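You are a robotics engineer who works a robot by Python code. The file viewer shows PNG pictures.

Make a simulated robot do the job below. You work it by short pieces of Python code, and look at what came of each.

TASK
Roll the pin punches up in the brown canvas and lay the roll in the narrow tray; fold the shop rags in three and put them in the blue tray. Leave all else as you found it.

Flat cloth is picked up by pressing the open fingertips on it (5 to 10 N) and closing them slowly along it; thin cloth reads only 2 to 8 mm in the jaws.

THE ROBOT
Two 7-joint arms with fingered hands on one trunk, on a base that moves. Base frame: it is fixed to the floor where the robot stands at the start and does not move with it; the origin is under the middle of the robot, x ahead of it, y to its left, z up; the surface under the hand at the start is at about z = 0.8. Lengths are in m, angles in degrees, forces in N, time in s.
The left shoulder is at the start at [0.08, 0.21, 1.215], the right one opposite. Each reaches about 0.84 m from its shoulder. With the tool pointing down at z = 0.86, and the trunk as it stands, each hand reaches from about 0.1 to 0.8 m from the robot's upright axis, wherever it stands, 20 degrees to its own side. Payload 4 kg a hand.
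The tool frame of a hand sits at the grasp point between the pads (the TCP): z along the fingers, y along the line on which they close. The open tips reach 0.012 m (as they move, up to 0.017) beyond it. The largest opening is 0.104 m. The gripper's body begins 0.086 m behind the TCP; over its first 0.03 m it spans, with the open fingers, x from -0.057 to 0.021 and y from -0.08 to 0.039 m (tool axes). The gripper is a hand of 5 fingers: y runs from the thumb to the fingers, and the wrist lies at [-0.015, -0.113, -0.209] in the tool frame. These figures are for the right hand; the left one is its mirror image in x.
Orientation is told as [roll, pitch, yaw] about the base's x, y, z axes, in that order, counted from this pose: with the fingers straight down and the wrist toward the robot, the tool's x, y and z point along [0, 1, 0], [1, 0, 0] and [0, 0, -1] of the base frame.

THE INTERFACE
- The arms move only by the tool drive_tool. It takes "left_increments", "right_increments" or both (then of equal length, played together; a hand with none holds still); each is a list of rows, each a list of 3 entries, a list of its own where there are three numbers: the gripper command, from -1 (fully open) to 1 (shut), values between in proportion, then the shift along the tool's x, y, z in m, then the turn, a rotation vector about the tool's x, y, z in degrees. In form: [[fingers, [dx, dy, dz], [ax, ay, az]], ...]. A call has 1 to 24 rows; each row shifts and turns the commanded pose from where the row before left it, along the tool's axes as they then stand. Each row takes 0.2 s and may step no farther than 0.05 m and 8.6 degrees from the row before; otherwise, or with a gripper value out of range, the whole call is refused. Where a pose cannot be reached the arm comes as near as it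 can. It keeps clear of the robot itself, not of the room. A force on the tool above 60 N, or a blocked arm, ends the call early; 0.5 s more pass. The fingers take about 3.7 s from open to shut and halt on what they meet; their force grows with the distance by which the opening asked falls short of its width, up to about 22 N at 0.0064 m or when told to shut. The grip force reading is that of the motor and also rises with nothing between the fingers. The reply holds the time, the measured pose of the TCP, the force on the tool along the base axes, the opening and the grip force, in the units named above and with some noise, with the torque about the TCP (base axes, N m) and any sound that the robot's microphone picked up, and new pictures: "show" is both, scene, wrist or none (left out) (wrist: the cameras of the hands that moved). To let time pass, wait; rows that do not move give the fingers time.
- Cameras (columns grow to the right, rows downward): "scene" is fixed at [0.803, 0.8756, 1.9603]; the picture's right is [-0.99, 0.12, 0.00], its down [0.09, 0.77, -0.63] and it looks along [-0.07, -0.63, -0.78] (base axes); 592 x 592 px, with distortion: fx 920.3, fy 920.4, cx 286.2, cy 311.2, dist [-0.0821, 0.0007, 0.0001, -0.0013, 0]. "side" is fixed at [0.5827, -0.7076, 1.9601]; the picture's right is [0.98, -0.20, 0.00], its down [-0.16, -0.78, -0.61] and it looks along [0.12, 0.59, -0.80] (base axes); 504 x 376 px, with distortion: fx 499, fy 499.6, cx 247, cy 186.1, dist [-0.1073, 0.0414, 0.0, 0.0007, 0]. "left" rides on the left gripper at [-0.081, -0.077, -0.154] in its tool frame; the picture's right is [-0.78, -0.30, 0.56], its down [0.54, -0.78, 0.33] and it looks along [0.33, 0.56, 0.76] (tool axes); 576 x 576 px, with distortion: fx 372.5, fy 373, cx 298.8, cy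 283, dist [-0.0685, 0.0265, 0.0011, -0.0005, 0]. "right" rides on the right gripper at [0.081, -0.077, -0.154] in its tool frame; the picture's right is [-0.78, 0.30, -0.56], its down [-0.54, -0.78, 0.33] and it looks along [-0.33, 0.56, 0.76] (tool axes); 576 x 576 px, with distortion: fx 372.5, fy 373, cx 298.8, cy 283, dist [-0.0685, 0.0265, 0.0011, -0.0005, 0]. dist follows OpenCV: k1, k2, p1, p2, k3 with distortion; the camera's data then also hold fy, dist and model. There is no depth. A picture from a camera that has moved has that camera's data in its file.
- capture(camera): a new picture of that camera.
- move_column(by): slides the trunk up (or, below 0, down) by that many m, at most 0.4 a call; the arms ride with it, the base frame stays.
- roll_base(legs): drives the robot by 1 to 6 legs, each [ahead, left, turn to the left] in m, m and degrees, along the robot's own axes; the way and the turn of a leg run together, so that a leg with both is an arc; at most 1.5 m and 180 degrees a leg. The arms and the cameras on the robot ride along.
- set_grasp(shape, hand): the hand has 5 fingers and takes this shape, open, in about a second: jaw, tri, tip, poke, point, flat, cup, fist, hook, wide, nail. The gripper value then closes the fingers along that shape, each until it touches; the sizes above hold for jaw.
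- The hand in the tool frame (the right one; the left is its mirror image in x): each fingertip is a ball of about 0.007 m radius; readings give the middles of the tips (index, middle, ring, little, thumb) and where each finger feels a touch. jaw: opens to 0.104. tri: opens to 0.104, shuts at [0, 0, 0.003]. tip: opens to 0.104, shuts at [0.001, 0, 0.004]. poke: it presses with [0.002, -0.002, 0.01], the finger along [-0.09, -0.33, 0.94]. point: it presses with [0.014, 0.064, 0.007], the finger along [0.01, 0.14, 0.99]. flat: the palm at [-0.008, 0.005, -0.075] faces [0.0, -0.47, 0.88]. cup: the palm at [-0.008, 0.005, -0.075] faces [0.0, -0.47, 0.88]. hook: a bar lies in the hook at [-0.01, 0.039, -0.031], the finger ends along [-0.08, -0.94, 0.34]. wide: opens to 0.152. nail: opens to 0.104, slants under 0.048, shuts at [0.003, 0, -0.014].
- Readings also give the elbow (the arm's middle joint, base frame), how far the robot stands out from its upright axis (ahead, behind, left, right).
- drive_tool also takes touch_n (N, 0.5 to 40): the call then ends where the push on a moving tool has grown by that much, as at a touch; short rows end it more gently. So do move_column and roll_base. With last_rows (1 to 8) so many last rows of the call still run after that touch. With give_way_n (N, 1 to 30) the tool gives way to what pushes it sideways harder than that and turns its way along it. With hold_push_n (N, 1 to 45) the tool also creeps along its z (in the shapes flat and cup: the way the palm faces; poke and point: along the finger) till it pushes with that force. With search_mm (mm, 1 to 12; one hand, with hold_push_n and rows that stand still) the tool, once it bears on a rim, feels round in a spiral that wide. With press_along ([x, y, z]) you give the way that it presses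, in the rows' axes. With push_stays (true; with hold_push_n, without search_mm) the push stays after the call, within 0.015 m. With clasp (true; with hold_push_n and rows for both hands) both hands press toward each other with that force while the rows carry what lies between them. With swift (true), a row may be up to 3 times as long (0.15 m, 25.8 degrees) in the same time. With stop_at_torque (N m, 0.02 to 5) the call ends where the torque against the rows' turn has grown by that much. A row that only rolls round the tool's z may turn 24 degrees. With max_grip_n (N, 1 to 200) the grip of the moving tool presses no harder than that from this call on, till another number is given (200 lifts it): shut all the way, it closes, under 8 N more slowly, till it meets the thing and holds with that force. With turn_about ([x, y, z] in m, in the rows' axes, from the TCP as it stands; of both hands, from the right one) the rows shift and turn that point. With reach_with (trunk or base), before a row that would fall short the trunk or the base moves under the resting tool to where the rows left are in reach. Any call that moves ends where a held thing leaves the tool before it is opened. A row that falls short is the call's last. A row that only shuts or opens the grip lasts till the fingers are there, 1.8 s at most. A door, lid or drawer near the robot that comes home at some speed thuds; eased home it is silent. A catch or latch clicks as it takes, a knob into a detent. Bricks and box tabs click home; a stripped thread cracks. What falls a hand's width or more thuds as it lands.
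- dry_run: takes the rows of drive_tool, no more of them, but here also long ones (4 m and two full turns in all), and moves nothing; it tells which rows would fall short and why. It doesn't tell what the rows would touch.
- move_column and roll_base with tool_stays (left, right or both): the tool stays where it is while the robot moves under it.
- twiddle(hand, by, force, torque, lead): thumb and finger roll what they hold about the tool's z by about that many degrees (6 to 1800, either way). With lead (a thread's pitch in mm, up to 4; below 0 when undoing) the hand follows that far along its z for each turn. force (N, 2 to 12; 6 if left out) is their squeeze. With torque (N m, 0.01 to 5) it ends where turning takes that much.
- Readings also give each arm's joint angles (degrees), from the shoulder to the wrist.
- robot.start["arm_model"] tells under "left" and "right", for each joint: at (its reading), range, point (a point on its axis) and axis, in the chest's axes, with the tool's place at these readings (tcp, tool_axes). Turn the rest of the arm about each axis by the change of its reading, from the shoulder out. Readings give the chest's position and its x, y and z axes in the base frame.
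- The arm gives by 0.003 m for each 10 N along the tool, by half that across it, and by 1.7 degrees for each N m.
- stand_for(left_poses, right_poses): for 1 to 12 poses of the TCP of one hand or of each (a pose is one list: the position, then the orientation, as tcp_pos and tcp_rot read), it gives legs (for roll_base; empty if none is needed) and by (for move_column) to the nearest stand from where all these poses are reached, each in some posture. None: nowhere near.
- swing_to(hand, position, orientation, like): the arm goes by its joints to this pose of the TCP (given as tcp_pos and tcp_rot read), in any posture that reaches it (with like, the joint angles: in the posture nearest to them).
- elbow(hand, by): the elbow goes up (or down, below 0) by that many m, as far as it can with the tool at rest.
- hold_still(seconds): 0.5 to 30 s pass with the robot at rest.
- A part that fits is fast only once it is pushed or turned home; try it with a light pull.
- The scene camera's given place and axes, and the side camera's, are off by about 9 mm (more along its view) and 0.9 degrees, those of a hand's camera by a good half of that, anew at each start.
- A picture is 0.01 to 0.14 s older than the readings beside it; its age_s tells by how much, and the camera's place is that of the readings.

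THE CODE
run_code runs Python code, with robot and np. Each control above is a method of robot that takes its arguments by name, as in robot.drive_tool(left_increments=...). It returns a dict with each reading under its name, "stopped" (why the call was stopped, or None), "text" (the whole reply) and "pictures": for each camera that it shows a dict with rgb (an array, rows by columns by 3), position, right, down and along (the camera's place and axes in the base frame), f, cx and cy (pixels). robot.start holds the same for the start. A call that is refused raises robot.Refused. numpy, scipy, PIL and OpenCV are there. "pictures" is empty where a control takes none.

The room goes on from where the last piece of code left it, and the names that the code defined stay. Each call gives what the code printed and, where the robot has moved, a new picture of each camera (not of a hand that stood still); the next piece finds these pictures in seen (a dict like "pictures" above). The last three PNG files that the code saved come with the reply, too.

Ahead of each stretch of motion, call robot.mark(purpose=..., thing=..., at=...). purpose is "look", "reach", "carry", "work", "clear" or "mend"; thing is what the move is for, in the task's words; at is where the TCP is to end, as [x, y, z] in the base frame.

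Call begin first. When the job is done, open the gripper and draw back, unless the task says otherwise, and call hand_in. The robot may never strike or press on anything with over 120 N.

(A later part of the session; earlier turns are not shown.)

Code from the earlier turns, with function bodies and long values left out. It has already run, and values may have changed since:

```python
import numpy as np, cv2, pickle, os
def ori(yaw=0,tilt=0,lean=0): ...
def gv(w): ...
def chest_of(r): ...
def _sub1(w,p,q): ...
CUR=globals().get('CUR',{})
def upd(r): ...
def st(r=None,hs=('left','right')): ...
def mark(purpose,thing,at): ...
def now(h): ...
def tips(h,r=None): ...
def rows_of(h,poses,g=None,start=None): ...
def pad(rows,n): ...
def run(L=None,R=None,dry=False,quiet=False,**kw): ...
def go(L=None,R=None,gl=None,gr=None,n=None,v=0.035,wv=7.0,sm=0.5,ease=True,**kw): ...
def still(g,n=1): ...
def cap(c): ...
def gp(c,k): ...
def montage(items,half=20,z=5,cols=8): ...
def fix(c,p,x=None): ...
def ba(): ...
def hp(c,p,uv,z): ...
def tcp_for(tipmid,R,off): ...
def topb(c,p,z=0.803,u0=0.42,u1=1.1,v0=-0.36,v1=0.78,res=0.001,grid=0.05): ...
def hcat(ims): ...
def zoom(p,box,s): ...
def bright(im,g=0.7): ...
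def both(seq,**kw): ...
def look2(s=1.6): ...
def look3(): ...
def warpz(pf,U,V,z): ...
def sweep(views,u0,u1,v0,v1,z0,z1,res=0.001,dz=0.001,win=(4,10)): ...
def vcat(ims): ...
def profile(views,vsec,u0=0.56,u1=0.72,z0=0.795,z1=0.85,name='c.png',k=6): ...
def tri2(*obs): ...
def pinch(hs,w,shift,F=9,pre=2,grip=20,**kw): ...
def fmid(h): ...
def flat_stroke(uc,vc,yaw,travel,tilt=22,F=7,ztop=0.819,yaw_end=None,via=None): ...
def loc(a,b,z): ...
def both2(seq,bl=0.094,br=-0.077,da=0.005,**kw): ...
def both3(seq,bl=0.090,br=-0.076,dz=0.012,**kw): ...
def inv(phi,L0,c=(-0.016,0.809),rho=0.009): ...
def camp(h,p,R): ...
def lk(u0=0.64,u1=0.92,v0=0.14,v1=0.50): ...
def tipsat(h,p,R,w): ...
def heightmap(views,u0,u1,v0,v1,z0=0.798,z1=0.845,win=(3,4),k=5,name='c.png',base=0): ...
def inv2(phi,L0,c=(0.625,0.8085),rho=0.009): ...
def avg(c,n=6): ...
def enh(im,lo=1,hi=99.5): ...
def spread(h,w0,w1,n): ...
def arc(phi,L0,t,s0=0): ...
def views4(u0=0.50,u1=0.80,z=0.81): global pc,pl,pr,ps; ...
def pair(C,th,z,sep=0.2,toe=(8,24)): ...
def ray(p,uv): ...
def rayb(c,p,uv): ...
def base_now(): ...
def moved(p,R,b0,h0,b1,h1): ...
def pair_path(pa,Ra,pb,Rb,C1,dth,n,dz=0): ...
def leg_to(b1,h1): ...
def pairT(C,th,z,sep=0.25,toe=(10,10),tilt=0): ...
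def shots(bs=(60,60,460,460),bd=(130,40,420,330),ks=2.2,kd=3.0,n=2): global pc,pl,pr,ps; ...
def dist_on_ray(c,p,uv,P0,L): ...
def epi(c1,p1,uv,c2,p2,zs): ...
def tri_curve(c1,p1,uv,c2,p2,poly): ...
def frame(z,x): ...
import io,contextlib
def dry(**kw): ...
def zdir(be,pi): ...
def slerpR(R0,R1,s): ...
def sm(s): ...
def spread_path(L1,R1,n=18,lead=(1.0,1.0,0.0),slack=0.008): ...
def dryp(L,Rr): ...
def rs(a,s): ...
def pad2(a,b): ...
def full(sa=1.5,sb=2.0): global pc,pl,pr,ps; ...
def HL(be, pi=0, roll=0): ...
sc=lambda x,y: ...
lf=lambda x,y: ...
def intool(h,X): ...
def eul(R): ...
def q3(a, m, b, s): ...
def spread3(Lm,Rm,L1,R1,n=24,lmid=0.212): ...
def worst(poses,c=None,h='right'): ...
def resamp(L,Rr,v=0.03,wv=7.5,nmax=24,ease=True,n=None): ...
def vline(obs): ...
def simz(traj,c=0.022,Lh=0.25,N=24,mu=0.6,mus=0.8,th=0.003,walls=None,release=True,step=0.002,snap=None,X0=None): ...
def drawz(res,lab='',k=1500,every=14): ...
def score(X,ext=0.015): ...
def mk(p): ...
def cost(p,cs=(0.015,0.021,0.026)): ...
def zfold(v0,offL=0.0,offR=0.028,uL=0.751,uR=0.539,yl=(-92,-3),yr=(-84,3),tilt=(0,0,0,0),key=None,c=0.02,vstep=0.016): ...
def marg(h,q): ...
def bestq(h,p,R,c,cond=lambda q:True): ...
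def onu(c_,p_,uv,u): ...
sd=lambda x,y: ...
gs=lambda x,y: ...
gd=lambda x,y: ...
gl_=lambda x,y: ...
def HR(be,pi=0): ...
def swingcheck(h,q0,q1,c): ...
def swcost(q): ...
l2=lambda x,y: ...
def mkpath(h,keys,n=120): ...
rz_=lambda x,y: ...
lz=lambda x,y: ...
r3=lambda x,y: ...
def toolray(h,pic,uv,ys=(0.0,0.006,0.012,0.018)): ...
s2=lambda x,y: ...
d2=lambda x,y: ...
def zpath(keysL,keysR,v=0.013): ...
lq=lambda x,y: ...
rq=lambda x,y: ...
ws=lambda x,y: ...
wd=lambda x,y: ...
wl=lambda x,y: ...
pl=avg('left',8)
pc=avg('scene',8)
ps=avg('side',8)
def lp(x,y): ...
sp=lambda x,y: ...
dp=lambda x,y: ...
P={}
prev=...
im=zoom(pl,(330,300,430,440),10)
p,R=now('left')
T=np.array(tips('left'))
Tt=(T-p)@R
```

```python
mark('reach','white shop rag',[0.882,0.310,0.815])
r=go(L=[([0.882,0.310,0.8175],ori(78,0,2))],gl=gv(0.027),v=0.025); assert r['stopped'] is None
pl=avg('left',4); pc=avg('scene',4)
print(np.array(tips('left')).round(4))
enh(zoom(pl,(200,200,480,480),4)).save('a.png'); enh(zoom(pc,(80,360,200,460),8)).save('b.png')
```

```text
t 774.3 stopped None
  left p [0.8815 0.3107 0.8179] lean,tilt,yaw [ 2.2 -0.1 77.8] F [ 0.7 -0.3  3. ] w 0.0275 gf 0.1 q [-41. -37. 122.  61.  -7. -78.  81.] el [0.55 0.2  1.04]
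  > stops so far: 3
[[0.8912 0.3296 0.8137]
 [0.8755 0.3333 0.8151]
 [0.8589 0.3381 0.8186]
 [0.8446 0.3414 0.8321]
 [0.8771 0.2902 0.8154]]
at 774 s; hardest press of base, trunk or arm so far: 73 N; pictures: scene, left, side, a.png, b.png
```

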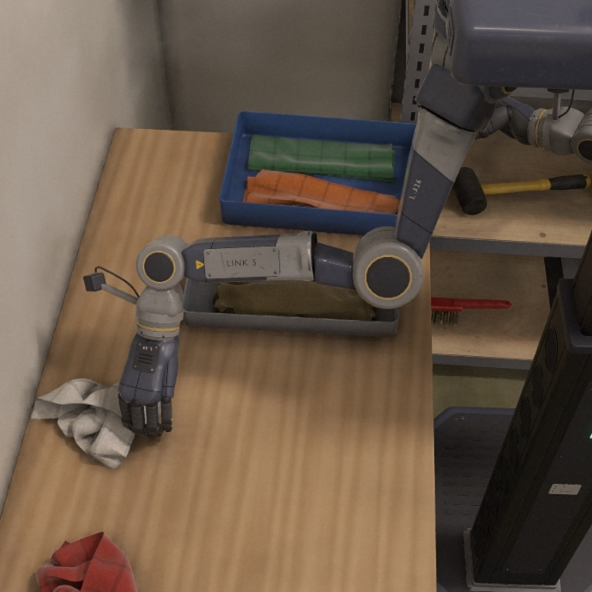

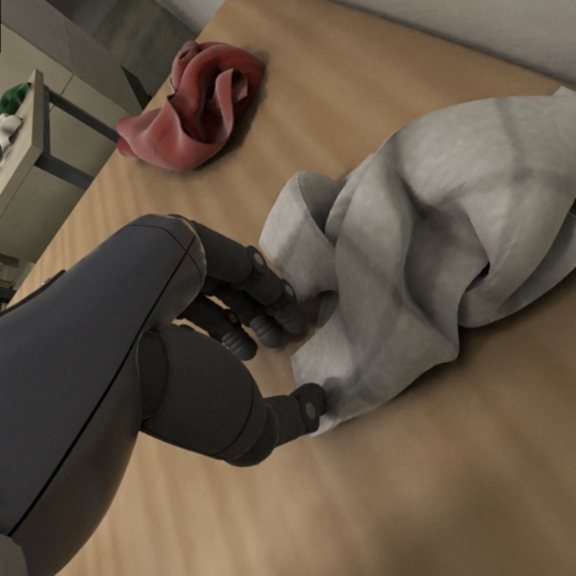

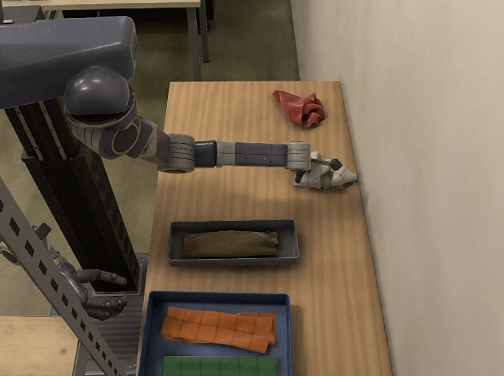

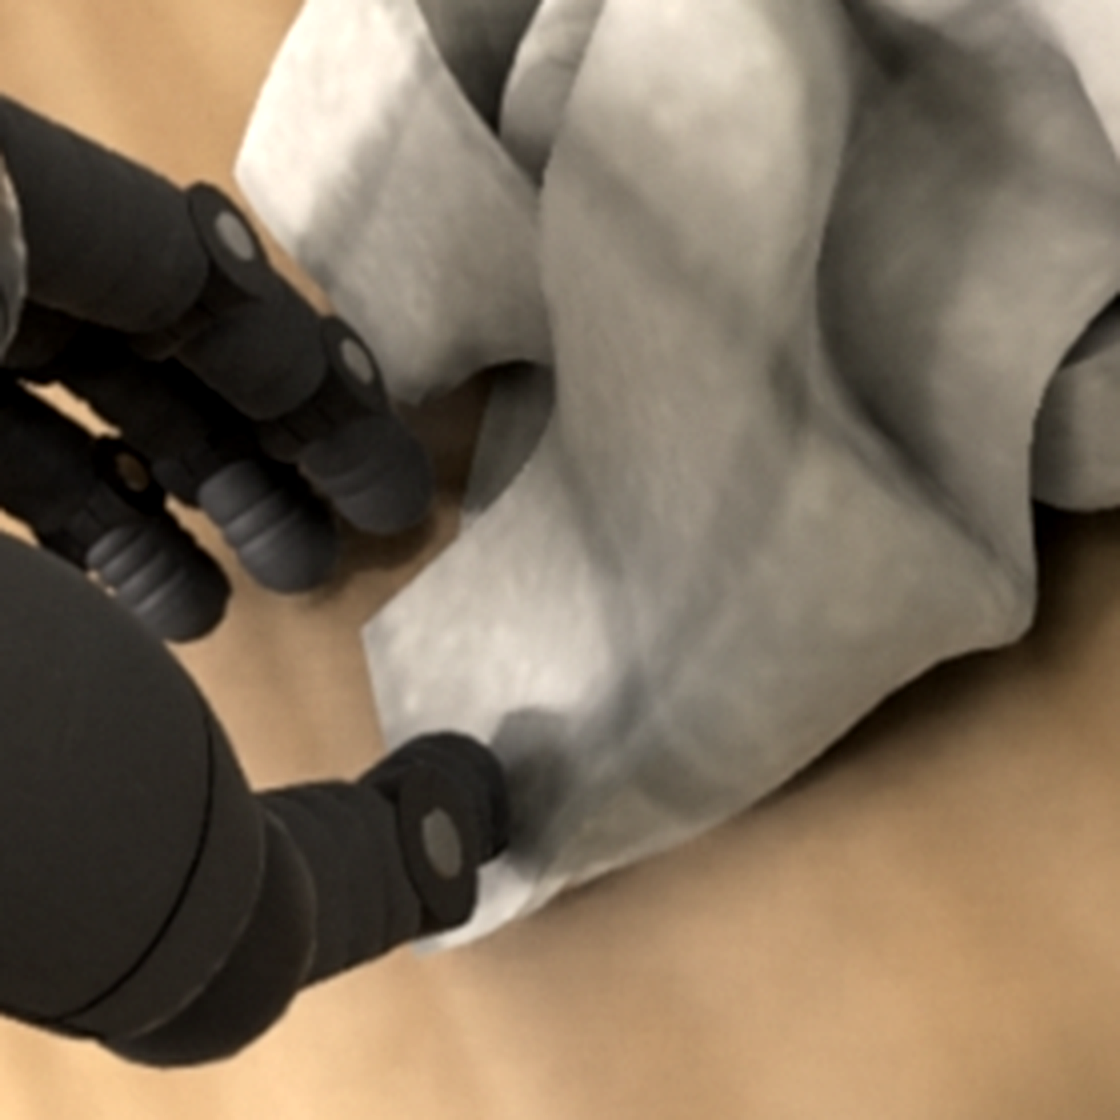

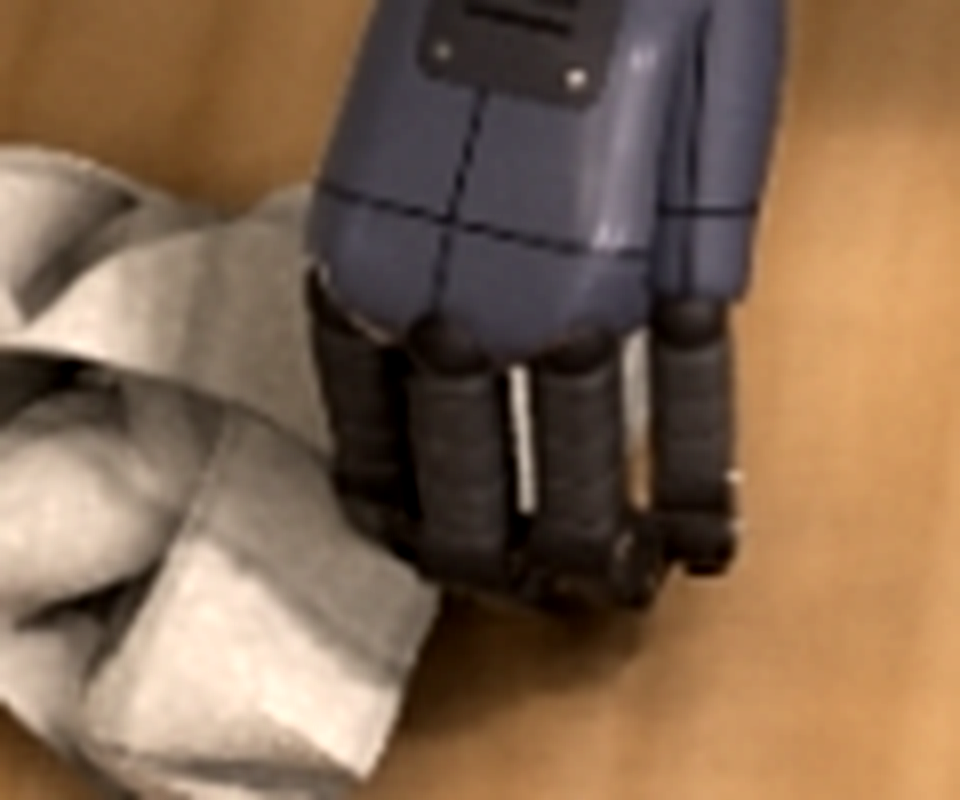

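```python
mark('reach','white shop rag',[0.882,0.310,0.811])
r=pinch(['left'],0.027,[0.0],F=8,pre=3,grip=18); print(r['text'][:600])
print(np.array(tips('left')).round(4))
pl=avg('left',4)
enh(zoom(pl,(200,200,480,480),4)).save('a.png')
```

```text
t 777.4 stopped None
  left p [0.8811 0.3113 0.815 ] lean,tilt,yaw [ 2.1  0.1 77.9] F [0.6 1.4 7.5] w 0.0 gf 18.2 q [-42. -36. 122.  60.  -7. -78.  82.] el [0.55 0.2  1.04]
  > stops so far: 3
time_s: 777.4
left_tcp_pos: [0.9231, 0.1455, 0.815]
left_tcp_rot: [2.1, -0.1, 67.4]
left_wrist_force: [0.9, 1.3, 7.5]
left_mean force: [1.12, 0.82, 6.23]
left_ft_torque: [-0.28, 0.45, 0.22]
left_gripper_width: 0.0
left_finger_force: 18.2
left_shape: jaw
left_fingertips: [[-0.0068, 0.0049, 0.0042], [0.0101, 0.0035, 0.0037], [0.0284, 0.0001, -0.0007], [0.0428, 0.0019, -0.0122], [0.0005, -0.0069, 0.0029]]
left_joint angles: [-41.5, -36.5, 122.3, 60.5, -6.9, -77.8, 81.8]
left_elbow: [0.577, 0.099, 1.043]
right_tcp_pos: [0.4176, -0.2197, 0.9988]
right_tcp_rot: [68.1, -0.1, -90.7]
right_wrist_force:
[[0.8887 0.3147 0.8106]
 [0.8719 0.3169 0.8117]
 [0.8534 0.3173 0.8167]
 [0.8401 0.322  0.8288]
 [0.8791 0.3047 0.8121]]
at 777 s; hardest press of base, trunk or arm so far: 73 N; pictures: scene, left, side, a.png
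```

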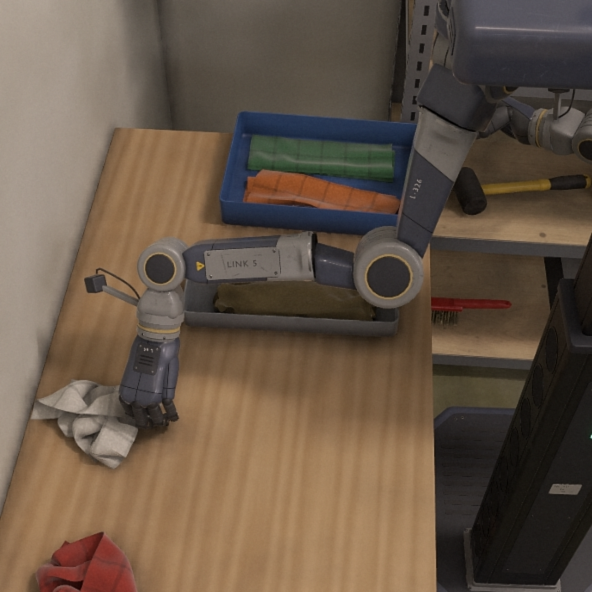

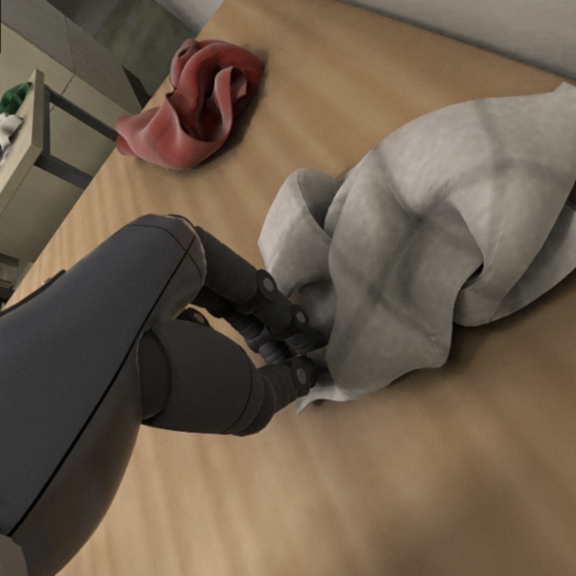

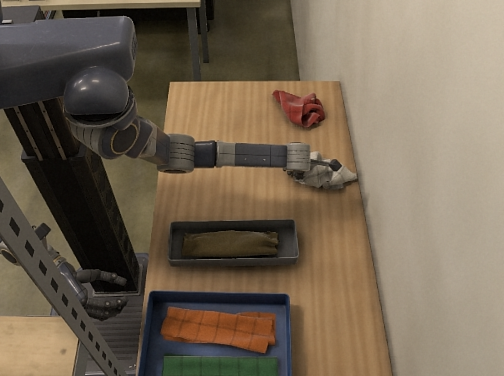

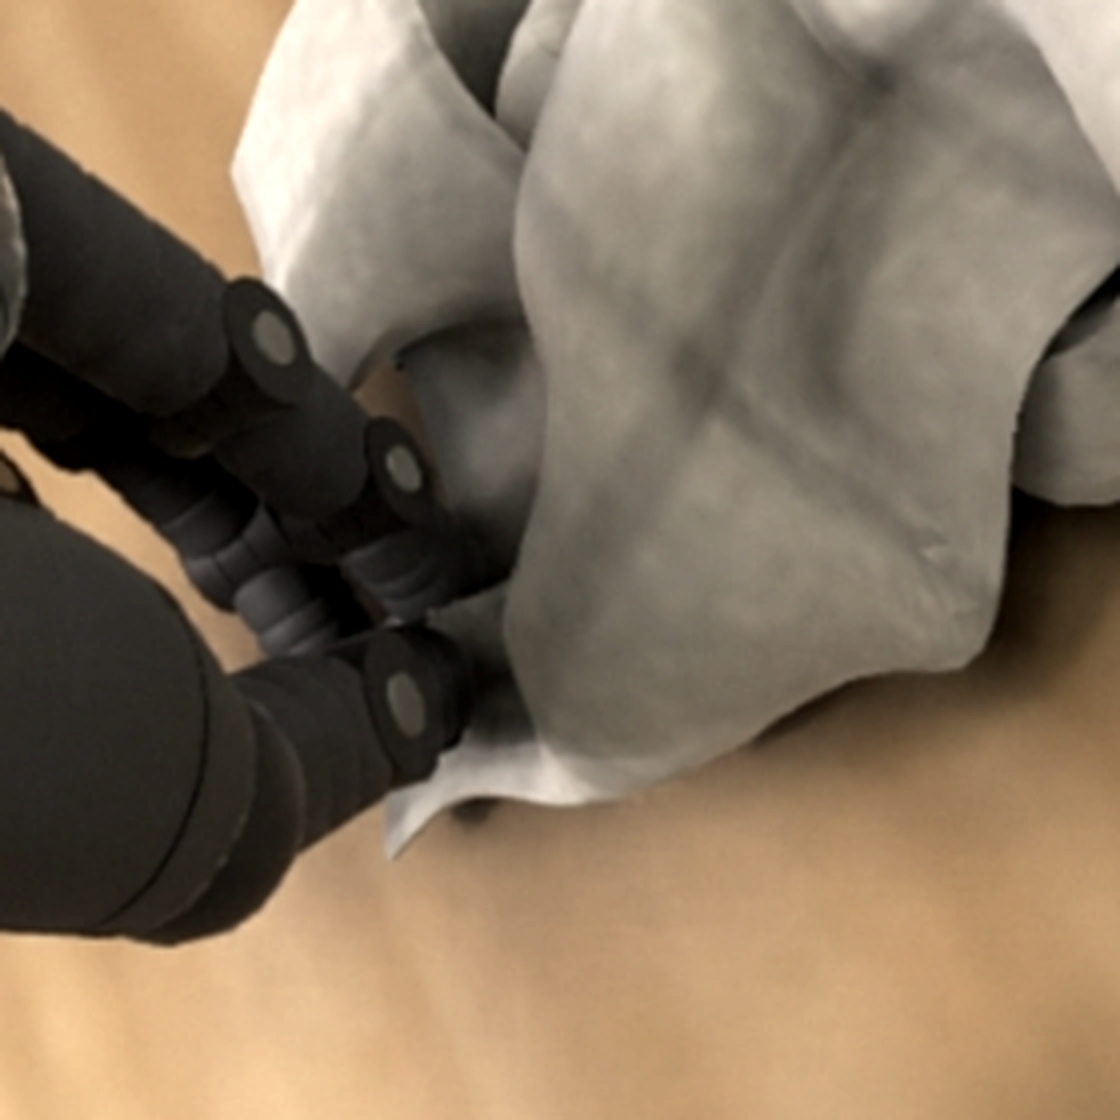

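```python
mark('carry','white shop rag',[0.881,0.311,0.915])
print(chest_of(CUR)[0])
r=robot.move_column(by=0.10,tool_stays='right'); upd(r); st(); print(r['stopped'], chest_of(CUR)[0])
full()
```

```text
[0.2412 0.1382 1.2905]
t 779.4 stopped None
  left p [0.8812 0.3107 0.9109] lean,tilt,yaw [ 2.2 -0.1 77.8] F [0.1 2.8 0. ] w 0.0 gf 17.9 q [-42. -36. 122.  60.  -7. -77.  82.] el [0.55 0.2  1.14]
  right p [ 0.4517 -0.1396  0.9982] lean,tilt,yaw [ 68.1   0.1 -80.1] F [-0.4  1.8  2.1] w 0.0289 gf 0.0 q [-80.  -9.  18.  88. -18.  -7.  98.] el [-0.03  0.07  1.1 ]
  > stops so far: 3
None [0.2424 0.1385 1.3908]
at 780 s; hardest press of base, trunk or arm so far: 73 N; pictures: scene, left, side, a.png, b.png
```

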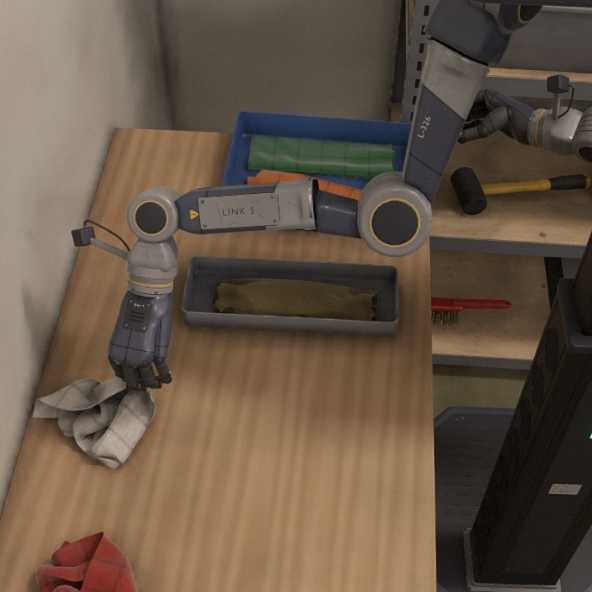

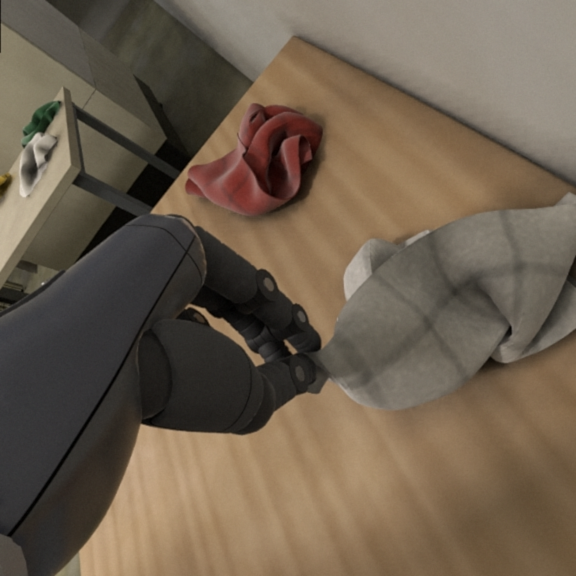

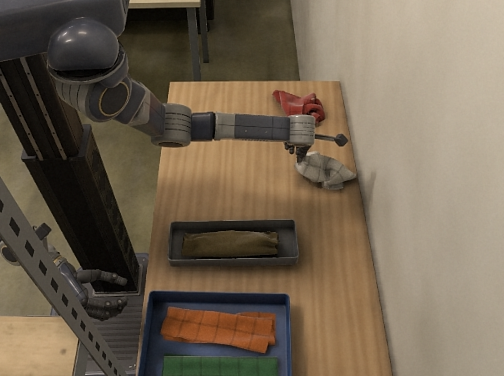

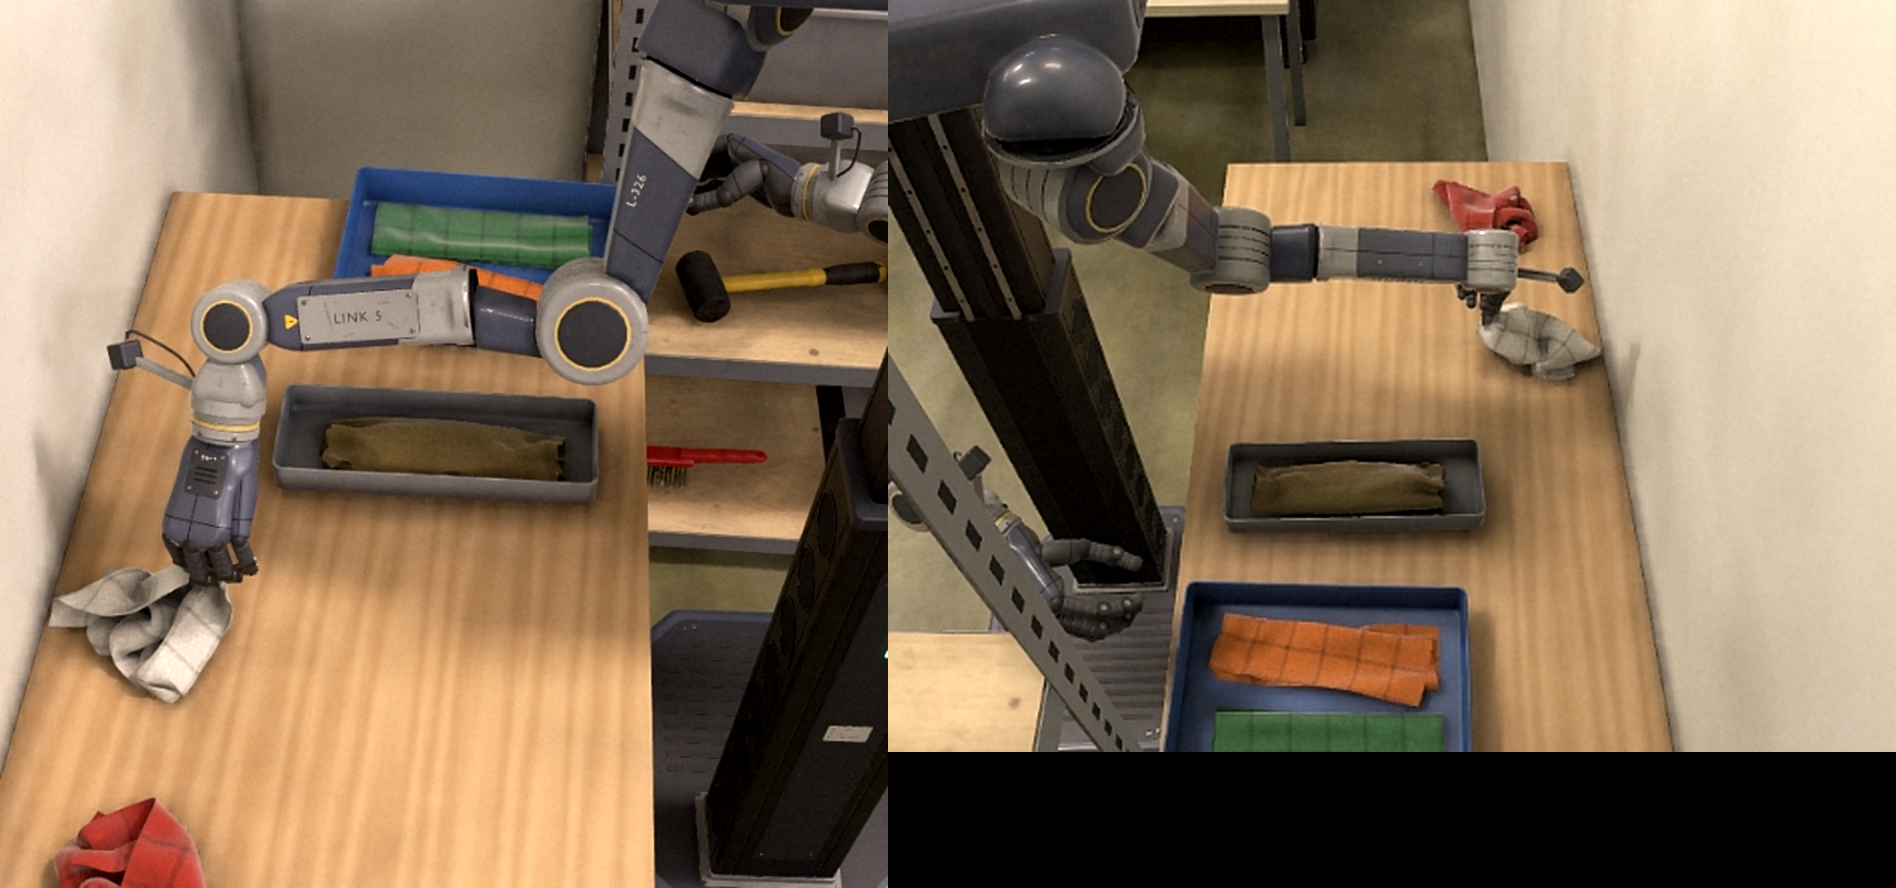

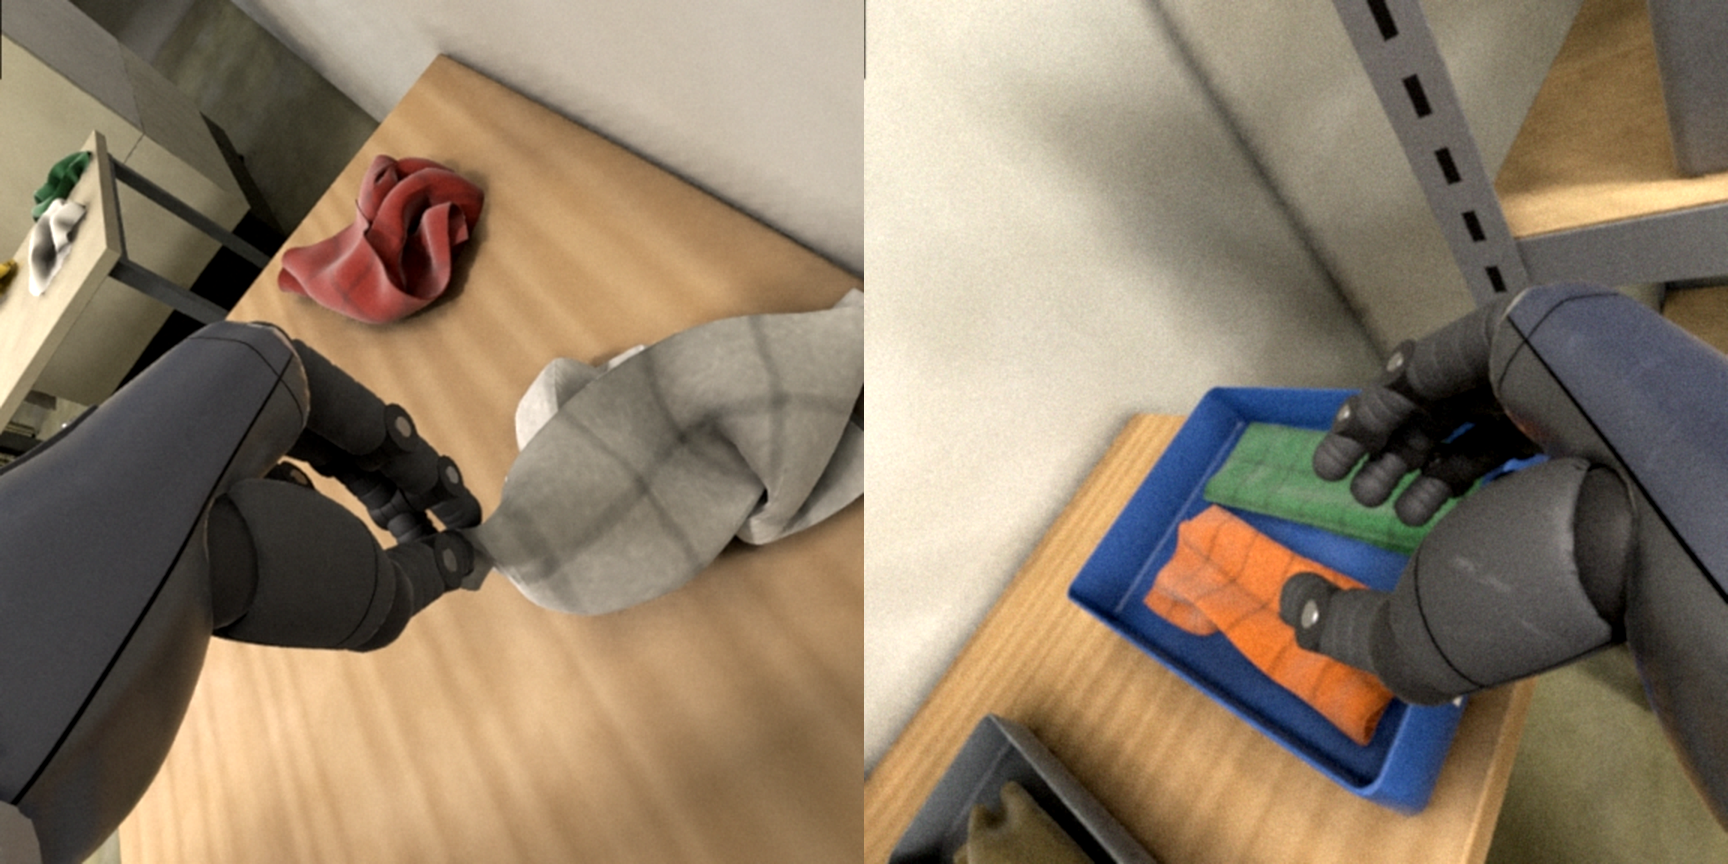

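```python
keys=[([0.875,0.30,1.05],(62,8,2)),([0.81,0.23,1.20],(0,22,6)),([0.73,0.05,1.24],(-80,40,15)),([0.60,-0.14,1.23],(-152,55,25))]
Lp=mkpath('left',keys,n=120)
L24,_=resamp(Lp,None,n=24)
f=io.StringIO()
with contextlib.redirect_stdout(f): r=run(rows_of('left',L24),None,dry=True)
print(r['text'][:1500])
```

```text
rows 24 load 1.4
every row is in reach
left fingertips at the last pose, as now bent (base frame): [[0.554, -0.245, 1.23], [0.566, -0.258, 1.232], [0.581, -0.269, 1.236], [0.596, -0.273, 1.248], [0.566, -0.248, 1.224]]
at 780 s; hardest press of base, trunk or arm so far: 73 N; pictures: scene, side
```

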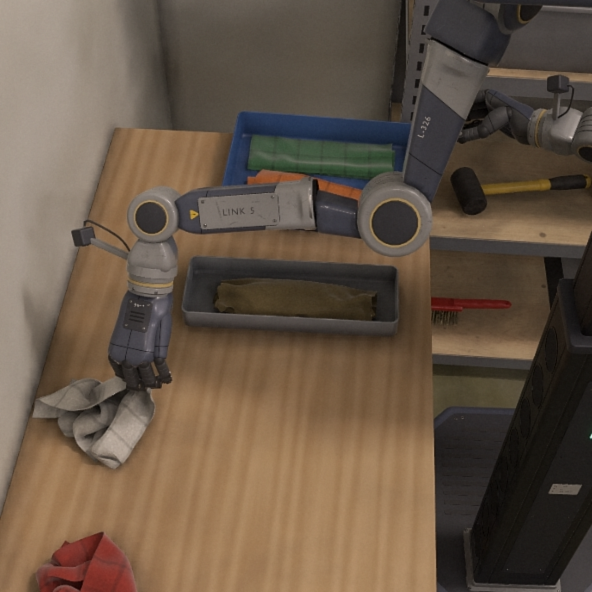

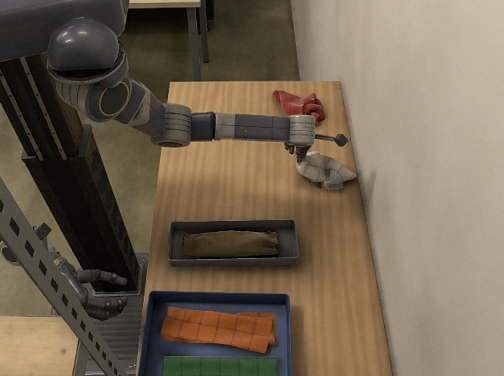

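```python
cam=np.array([-0.081,-0.077,-0.154]); wr=np.array([0.015,-0.113,-0.209])
print('cam u max',max((p+R@cam)[0] for p,R in Lp).round(3),'wrist u max',max((p+R@wr)[0] for p,R in Lp).round(3))
k=int(np.argmin([np.linalg.norm(p-np.array(keys[1][0])) for p,R in Lp]))
mark('carry','white shop rag',keys[-1][0])
L1,_=resamp(Lp[:k+1],None,v=0.028,wv=7.5)
r=run(rows_of('left',L1),None); assert r['stopped'] is None
full()
```

```text
cam u max 0.948 wrist u max 0.849
rows 15 load 0.96
t 783.5 stopped None
  left p [0.8084 0.2285 1.2005] lean,tilt,yaw [ 6.1 22.2 -0.7] F [0.1 2.9 0.4] w 0.0 gf 17.8 q [ 10. -39. 110. 126.  45. -70.  -3.] el [0.4  0.24 1.15]
  > stops so far: 3
at 786 s; hardest press of base, trunk or arm so far: 73 N; pictures: scene, left, side, a.png, b.png
```

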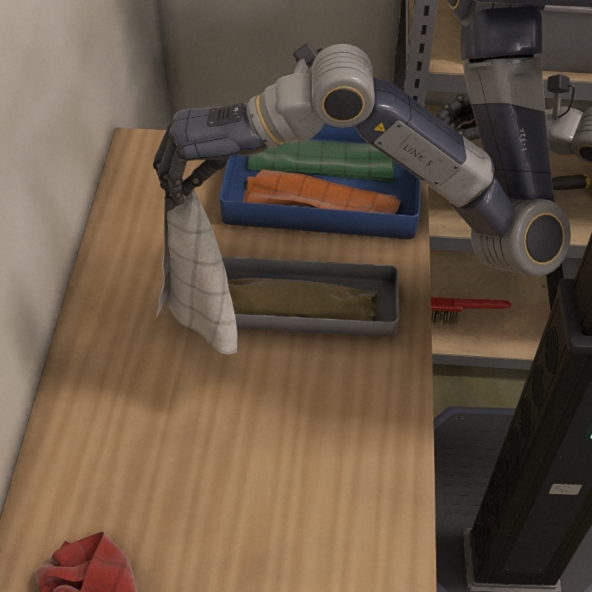

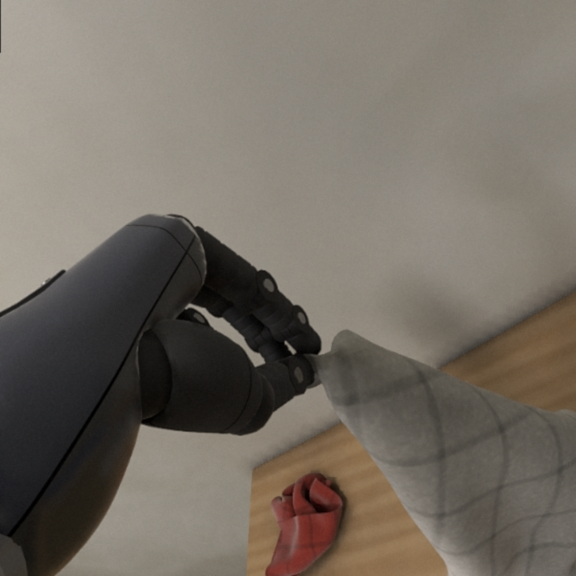

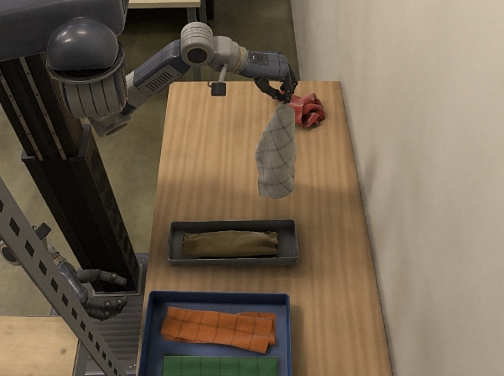

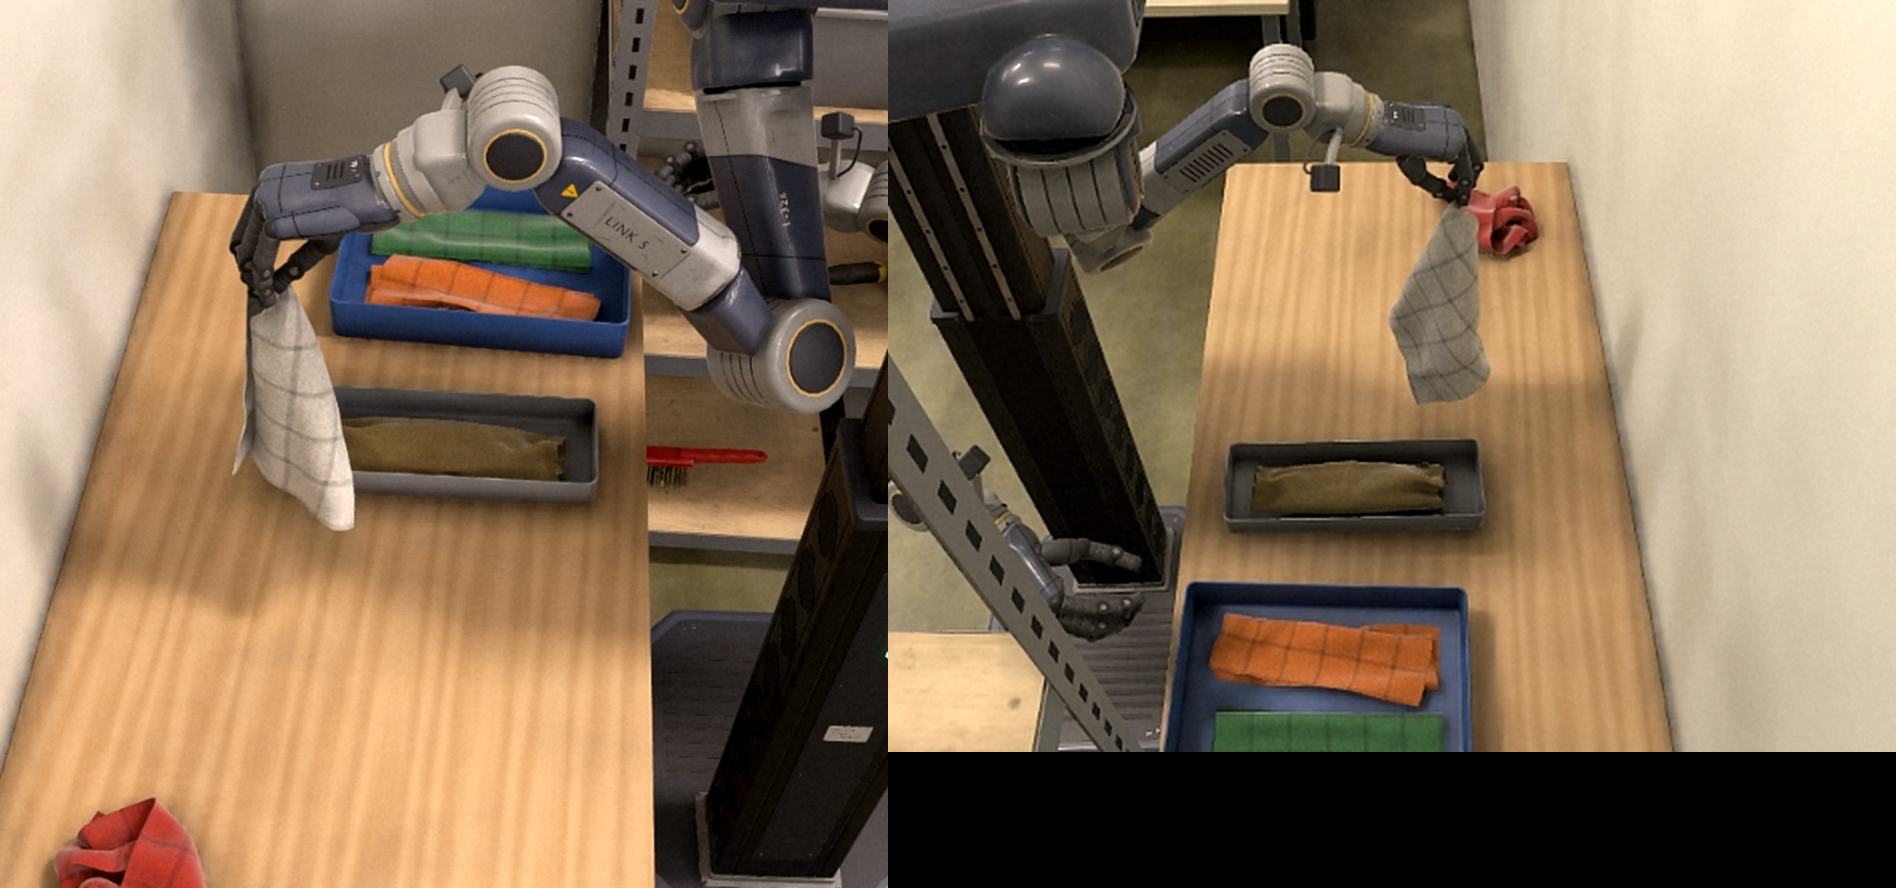

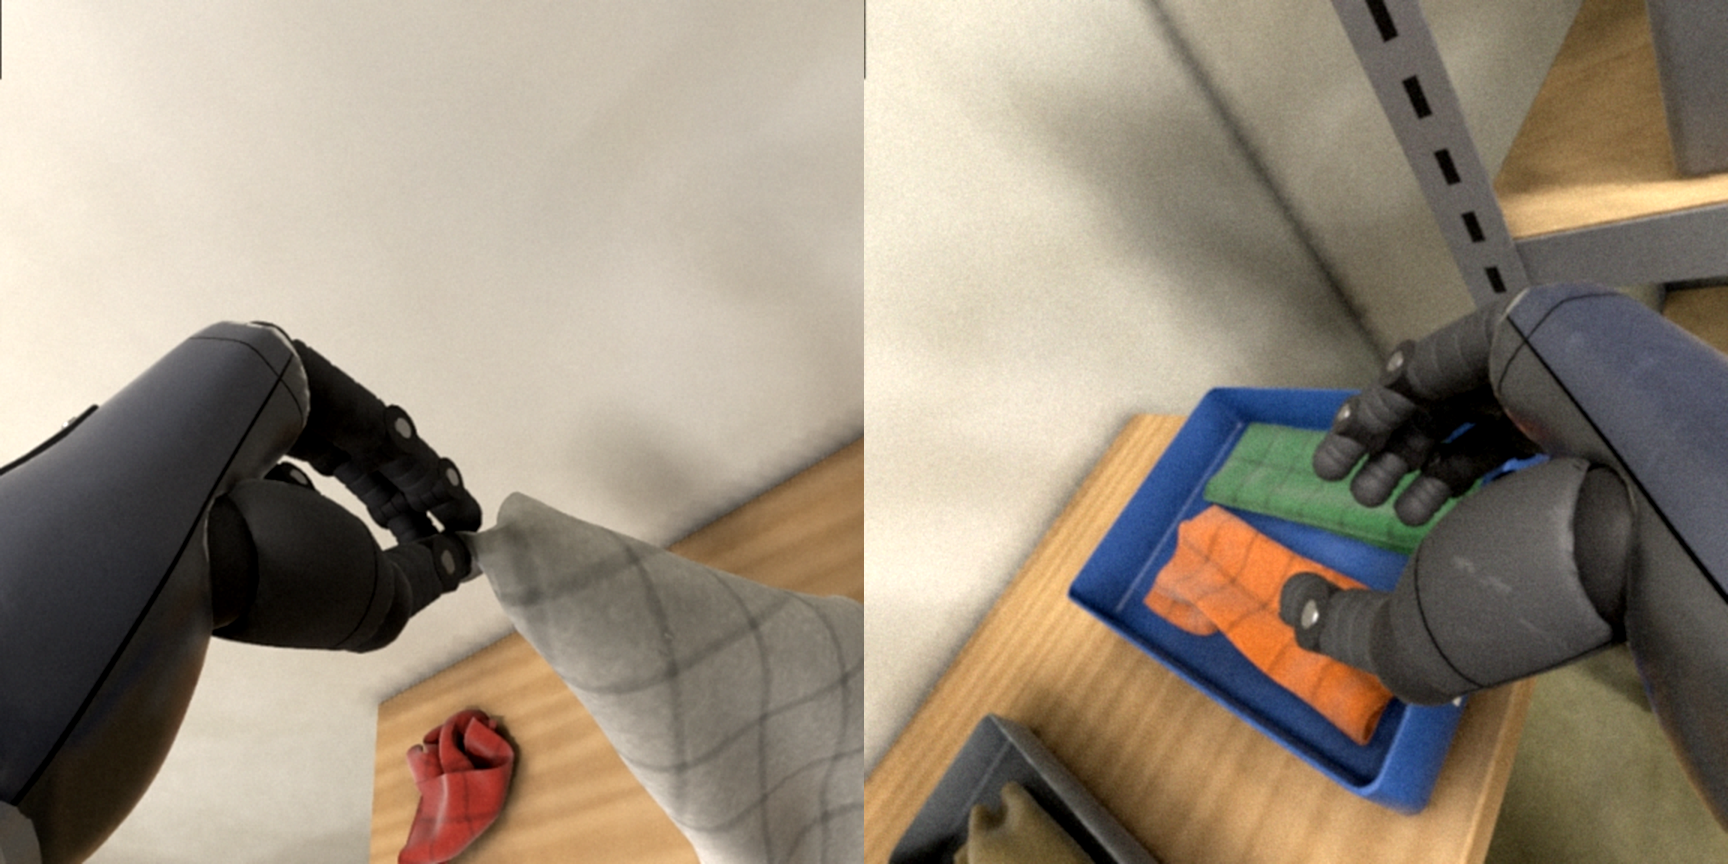

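```python
pc=avg('scene',5); ps=avg('side',5)
enh(zoom(pc,(130,170,270,370),6)).save('a.png'); enh(zoom(ps,(235,80,325,210),9)).save('b.png')
```

```text
at 790 s; hardest press of base, trunk or arm so far: 73 N; pictures: a.png, b.png
```

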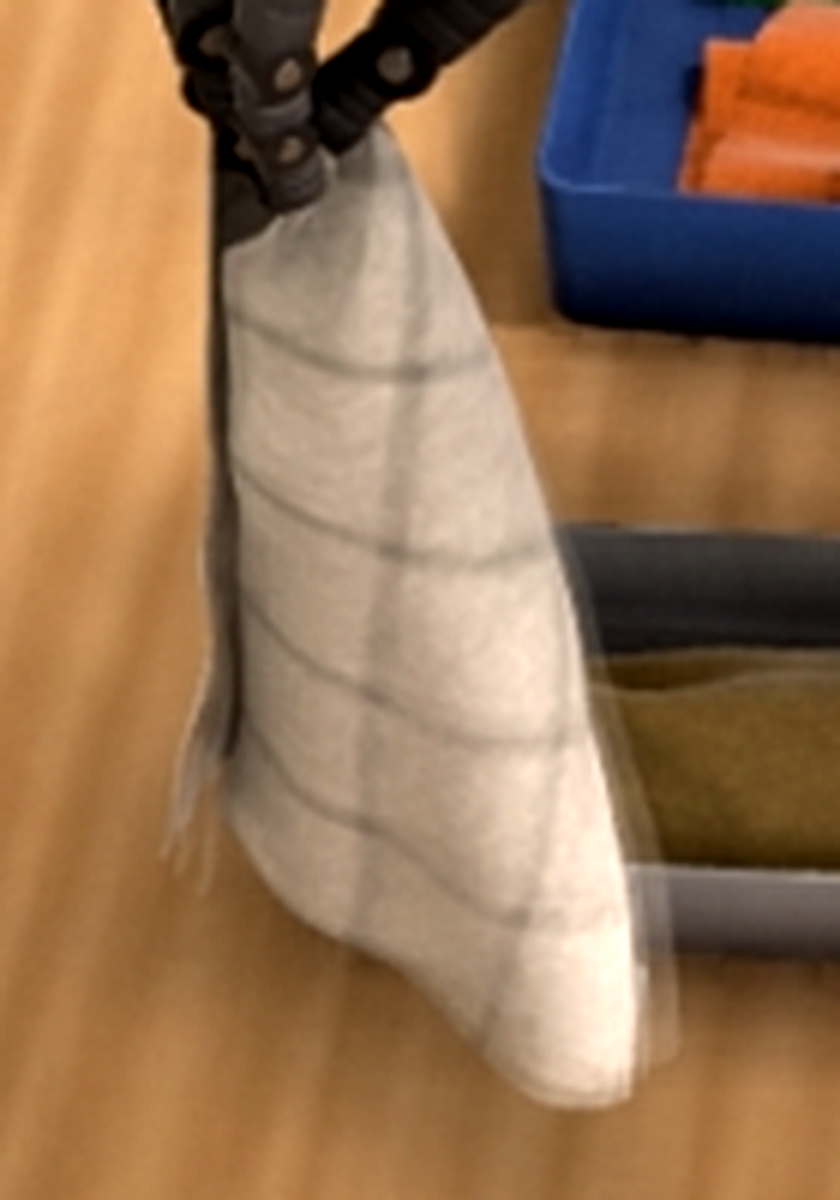

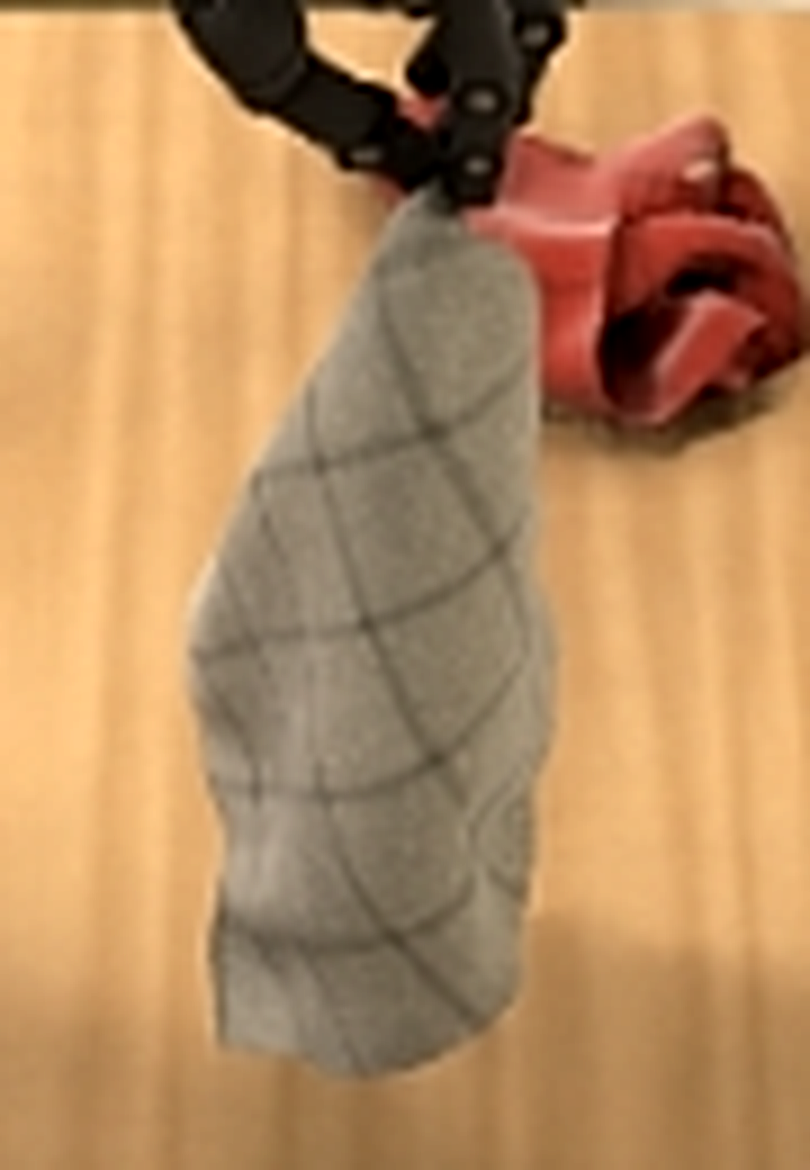

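```python
L2,_=resamp(Lp[k+1:],None,v=0.028,wv=8.0)
print(dryp(L2,None) if False else '')
r=run(rows_of('left',L2),None); assert r['stopped'] is None
r=robot.hold_still(seconds=1.5); upd(r)
full()
```

```text
rows 20 load 0.96

t 794.1 stopped None
  left p [ 0.6003 -0.1402  1.2299] lean,tilt,yaw [  24.7   54.9 -151.8] F [ 1.4  1.6 -2.3] w 0.0 gf 18.3 q [-40. -36. 102. 103. 132. -94. -86.] el [0.54 0.21 1.14]
  > stops so far: 3
at 798 s; hardest press of base, trunk or arm so far: 73 N; pictures: scene, left, side, a.png, b.png
```

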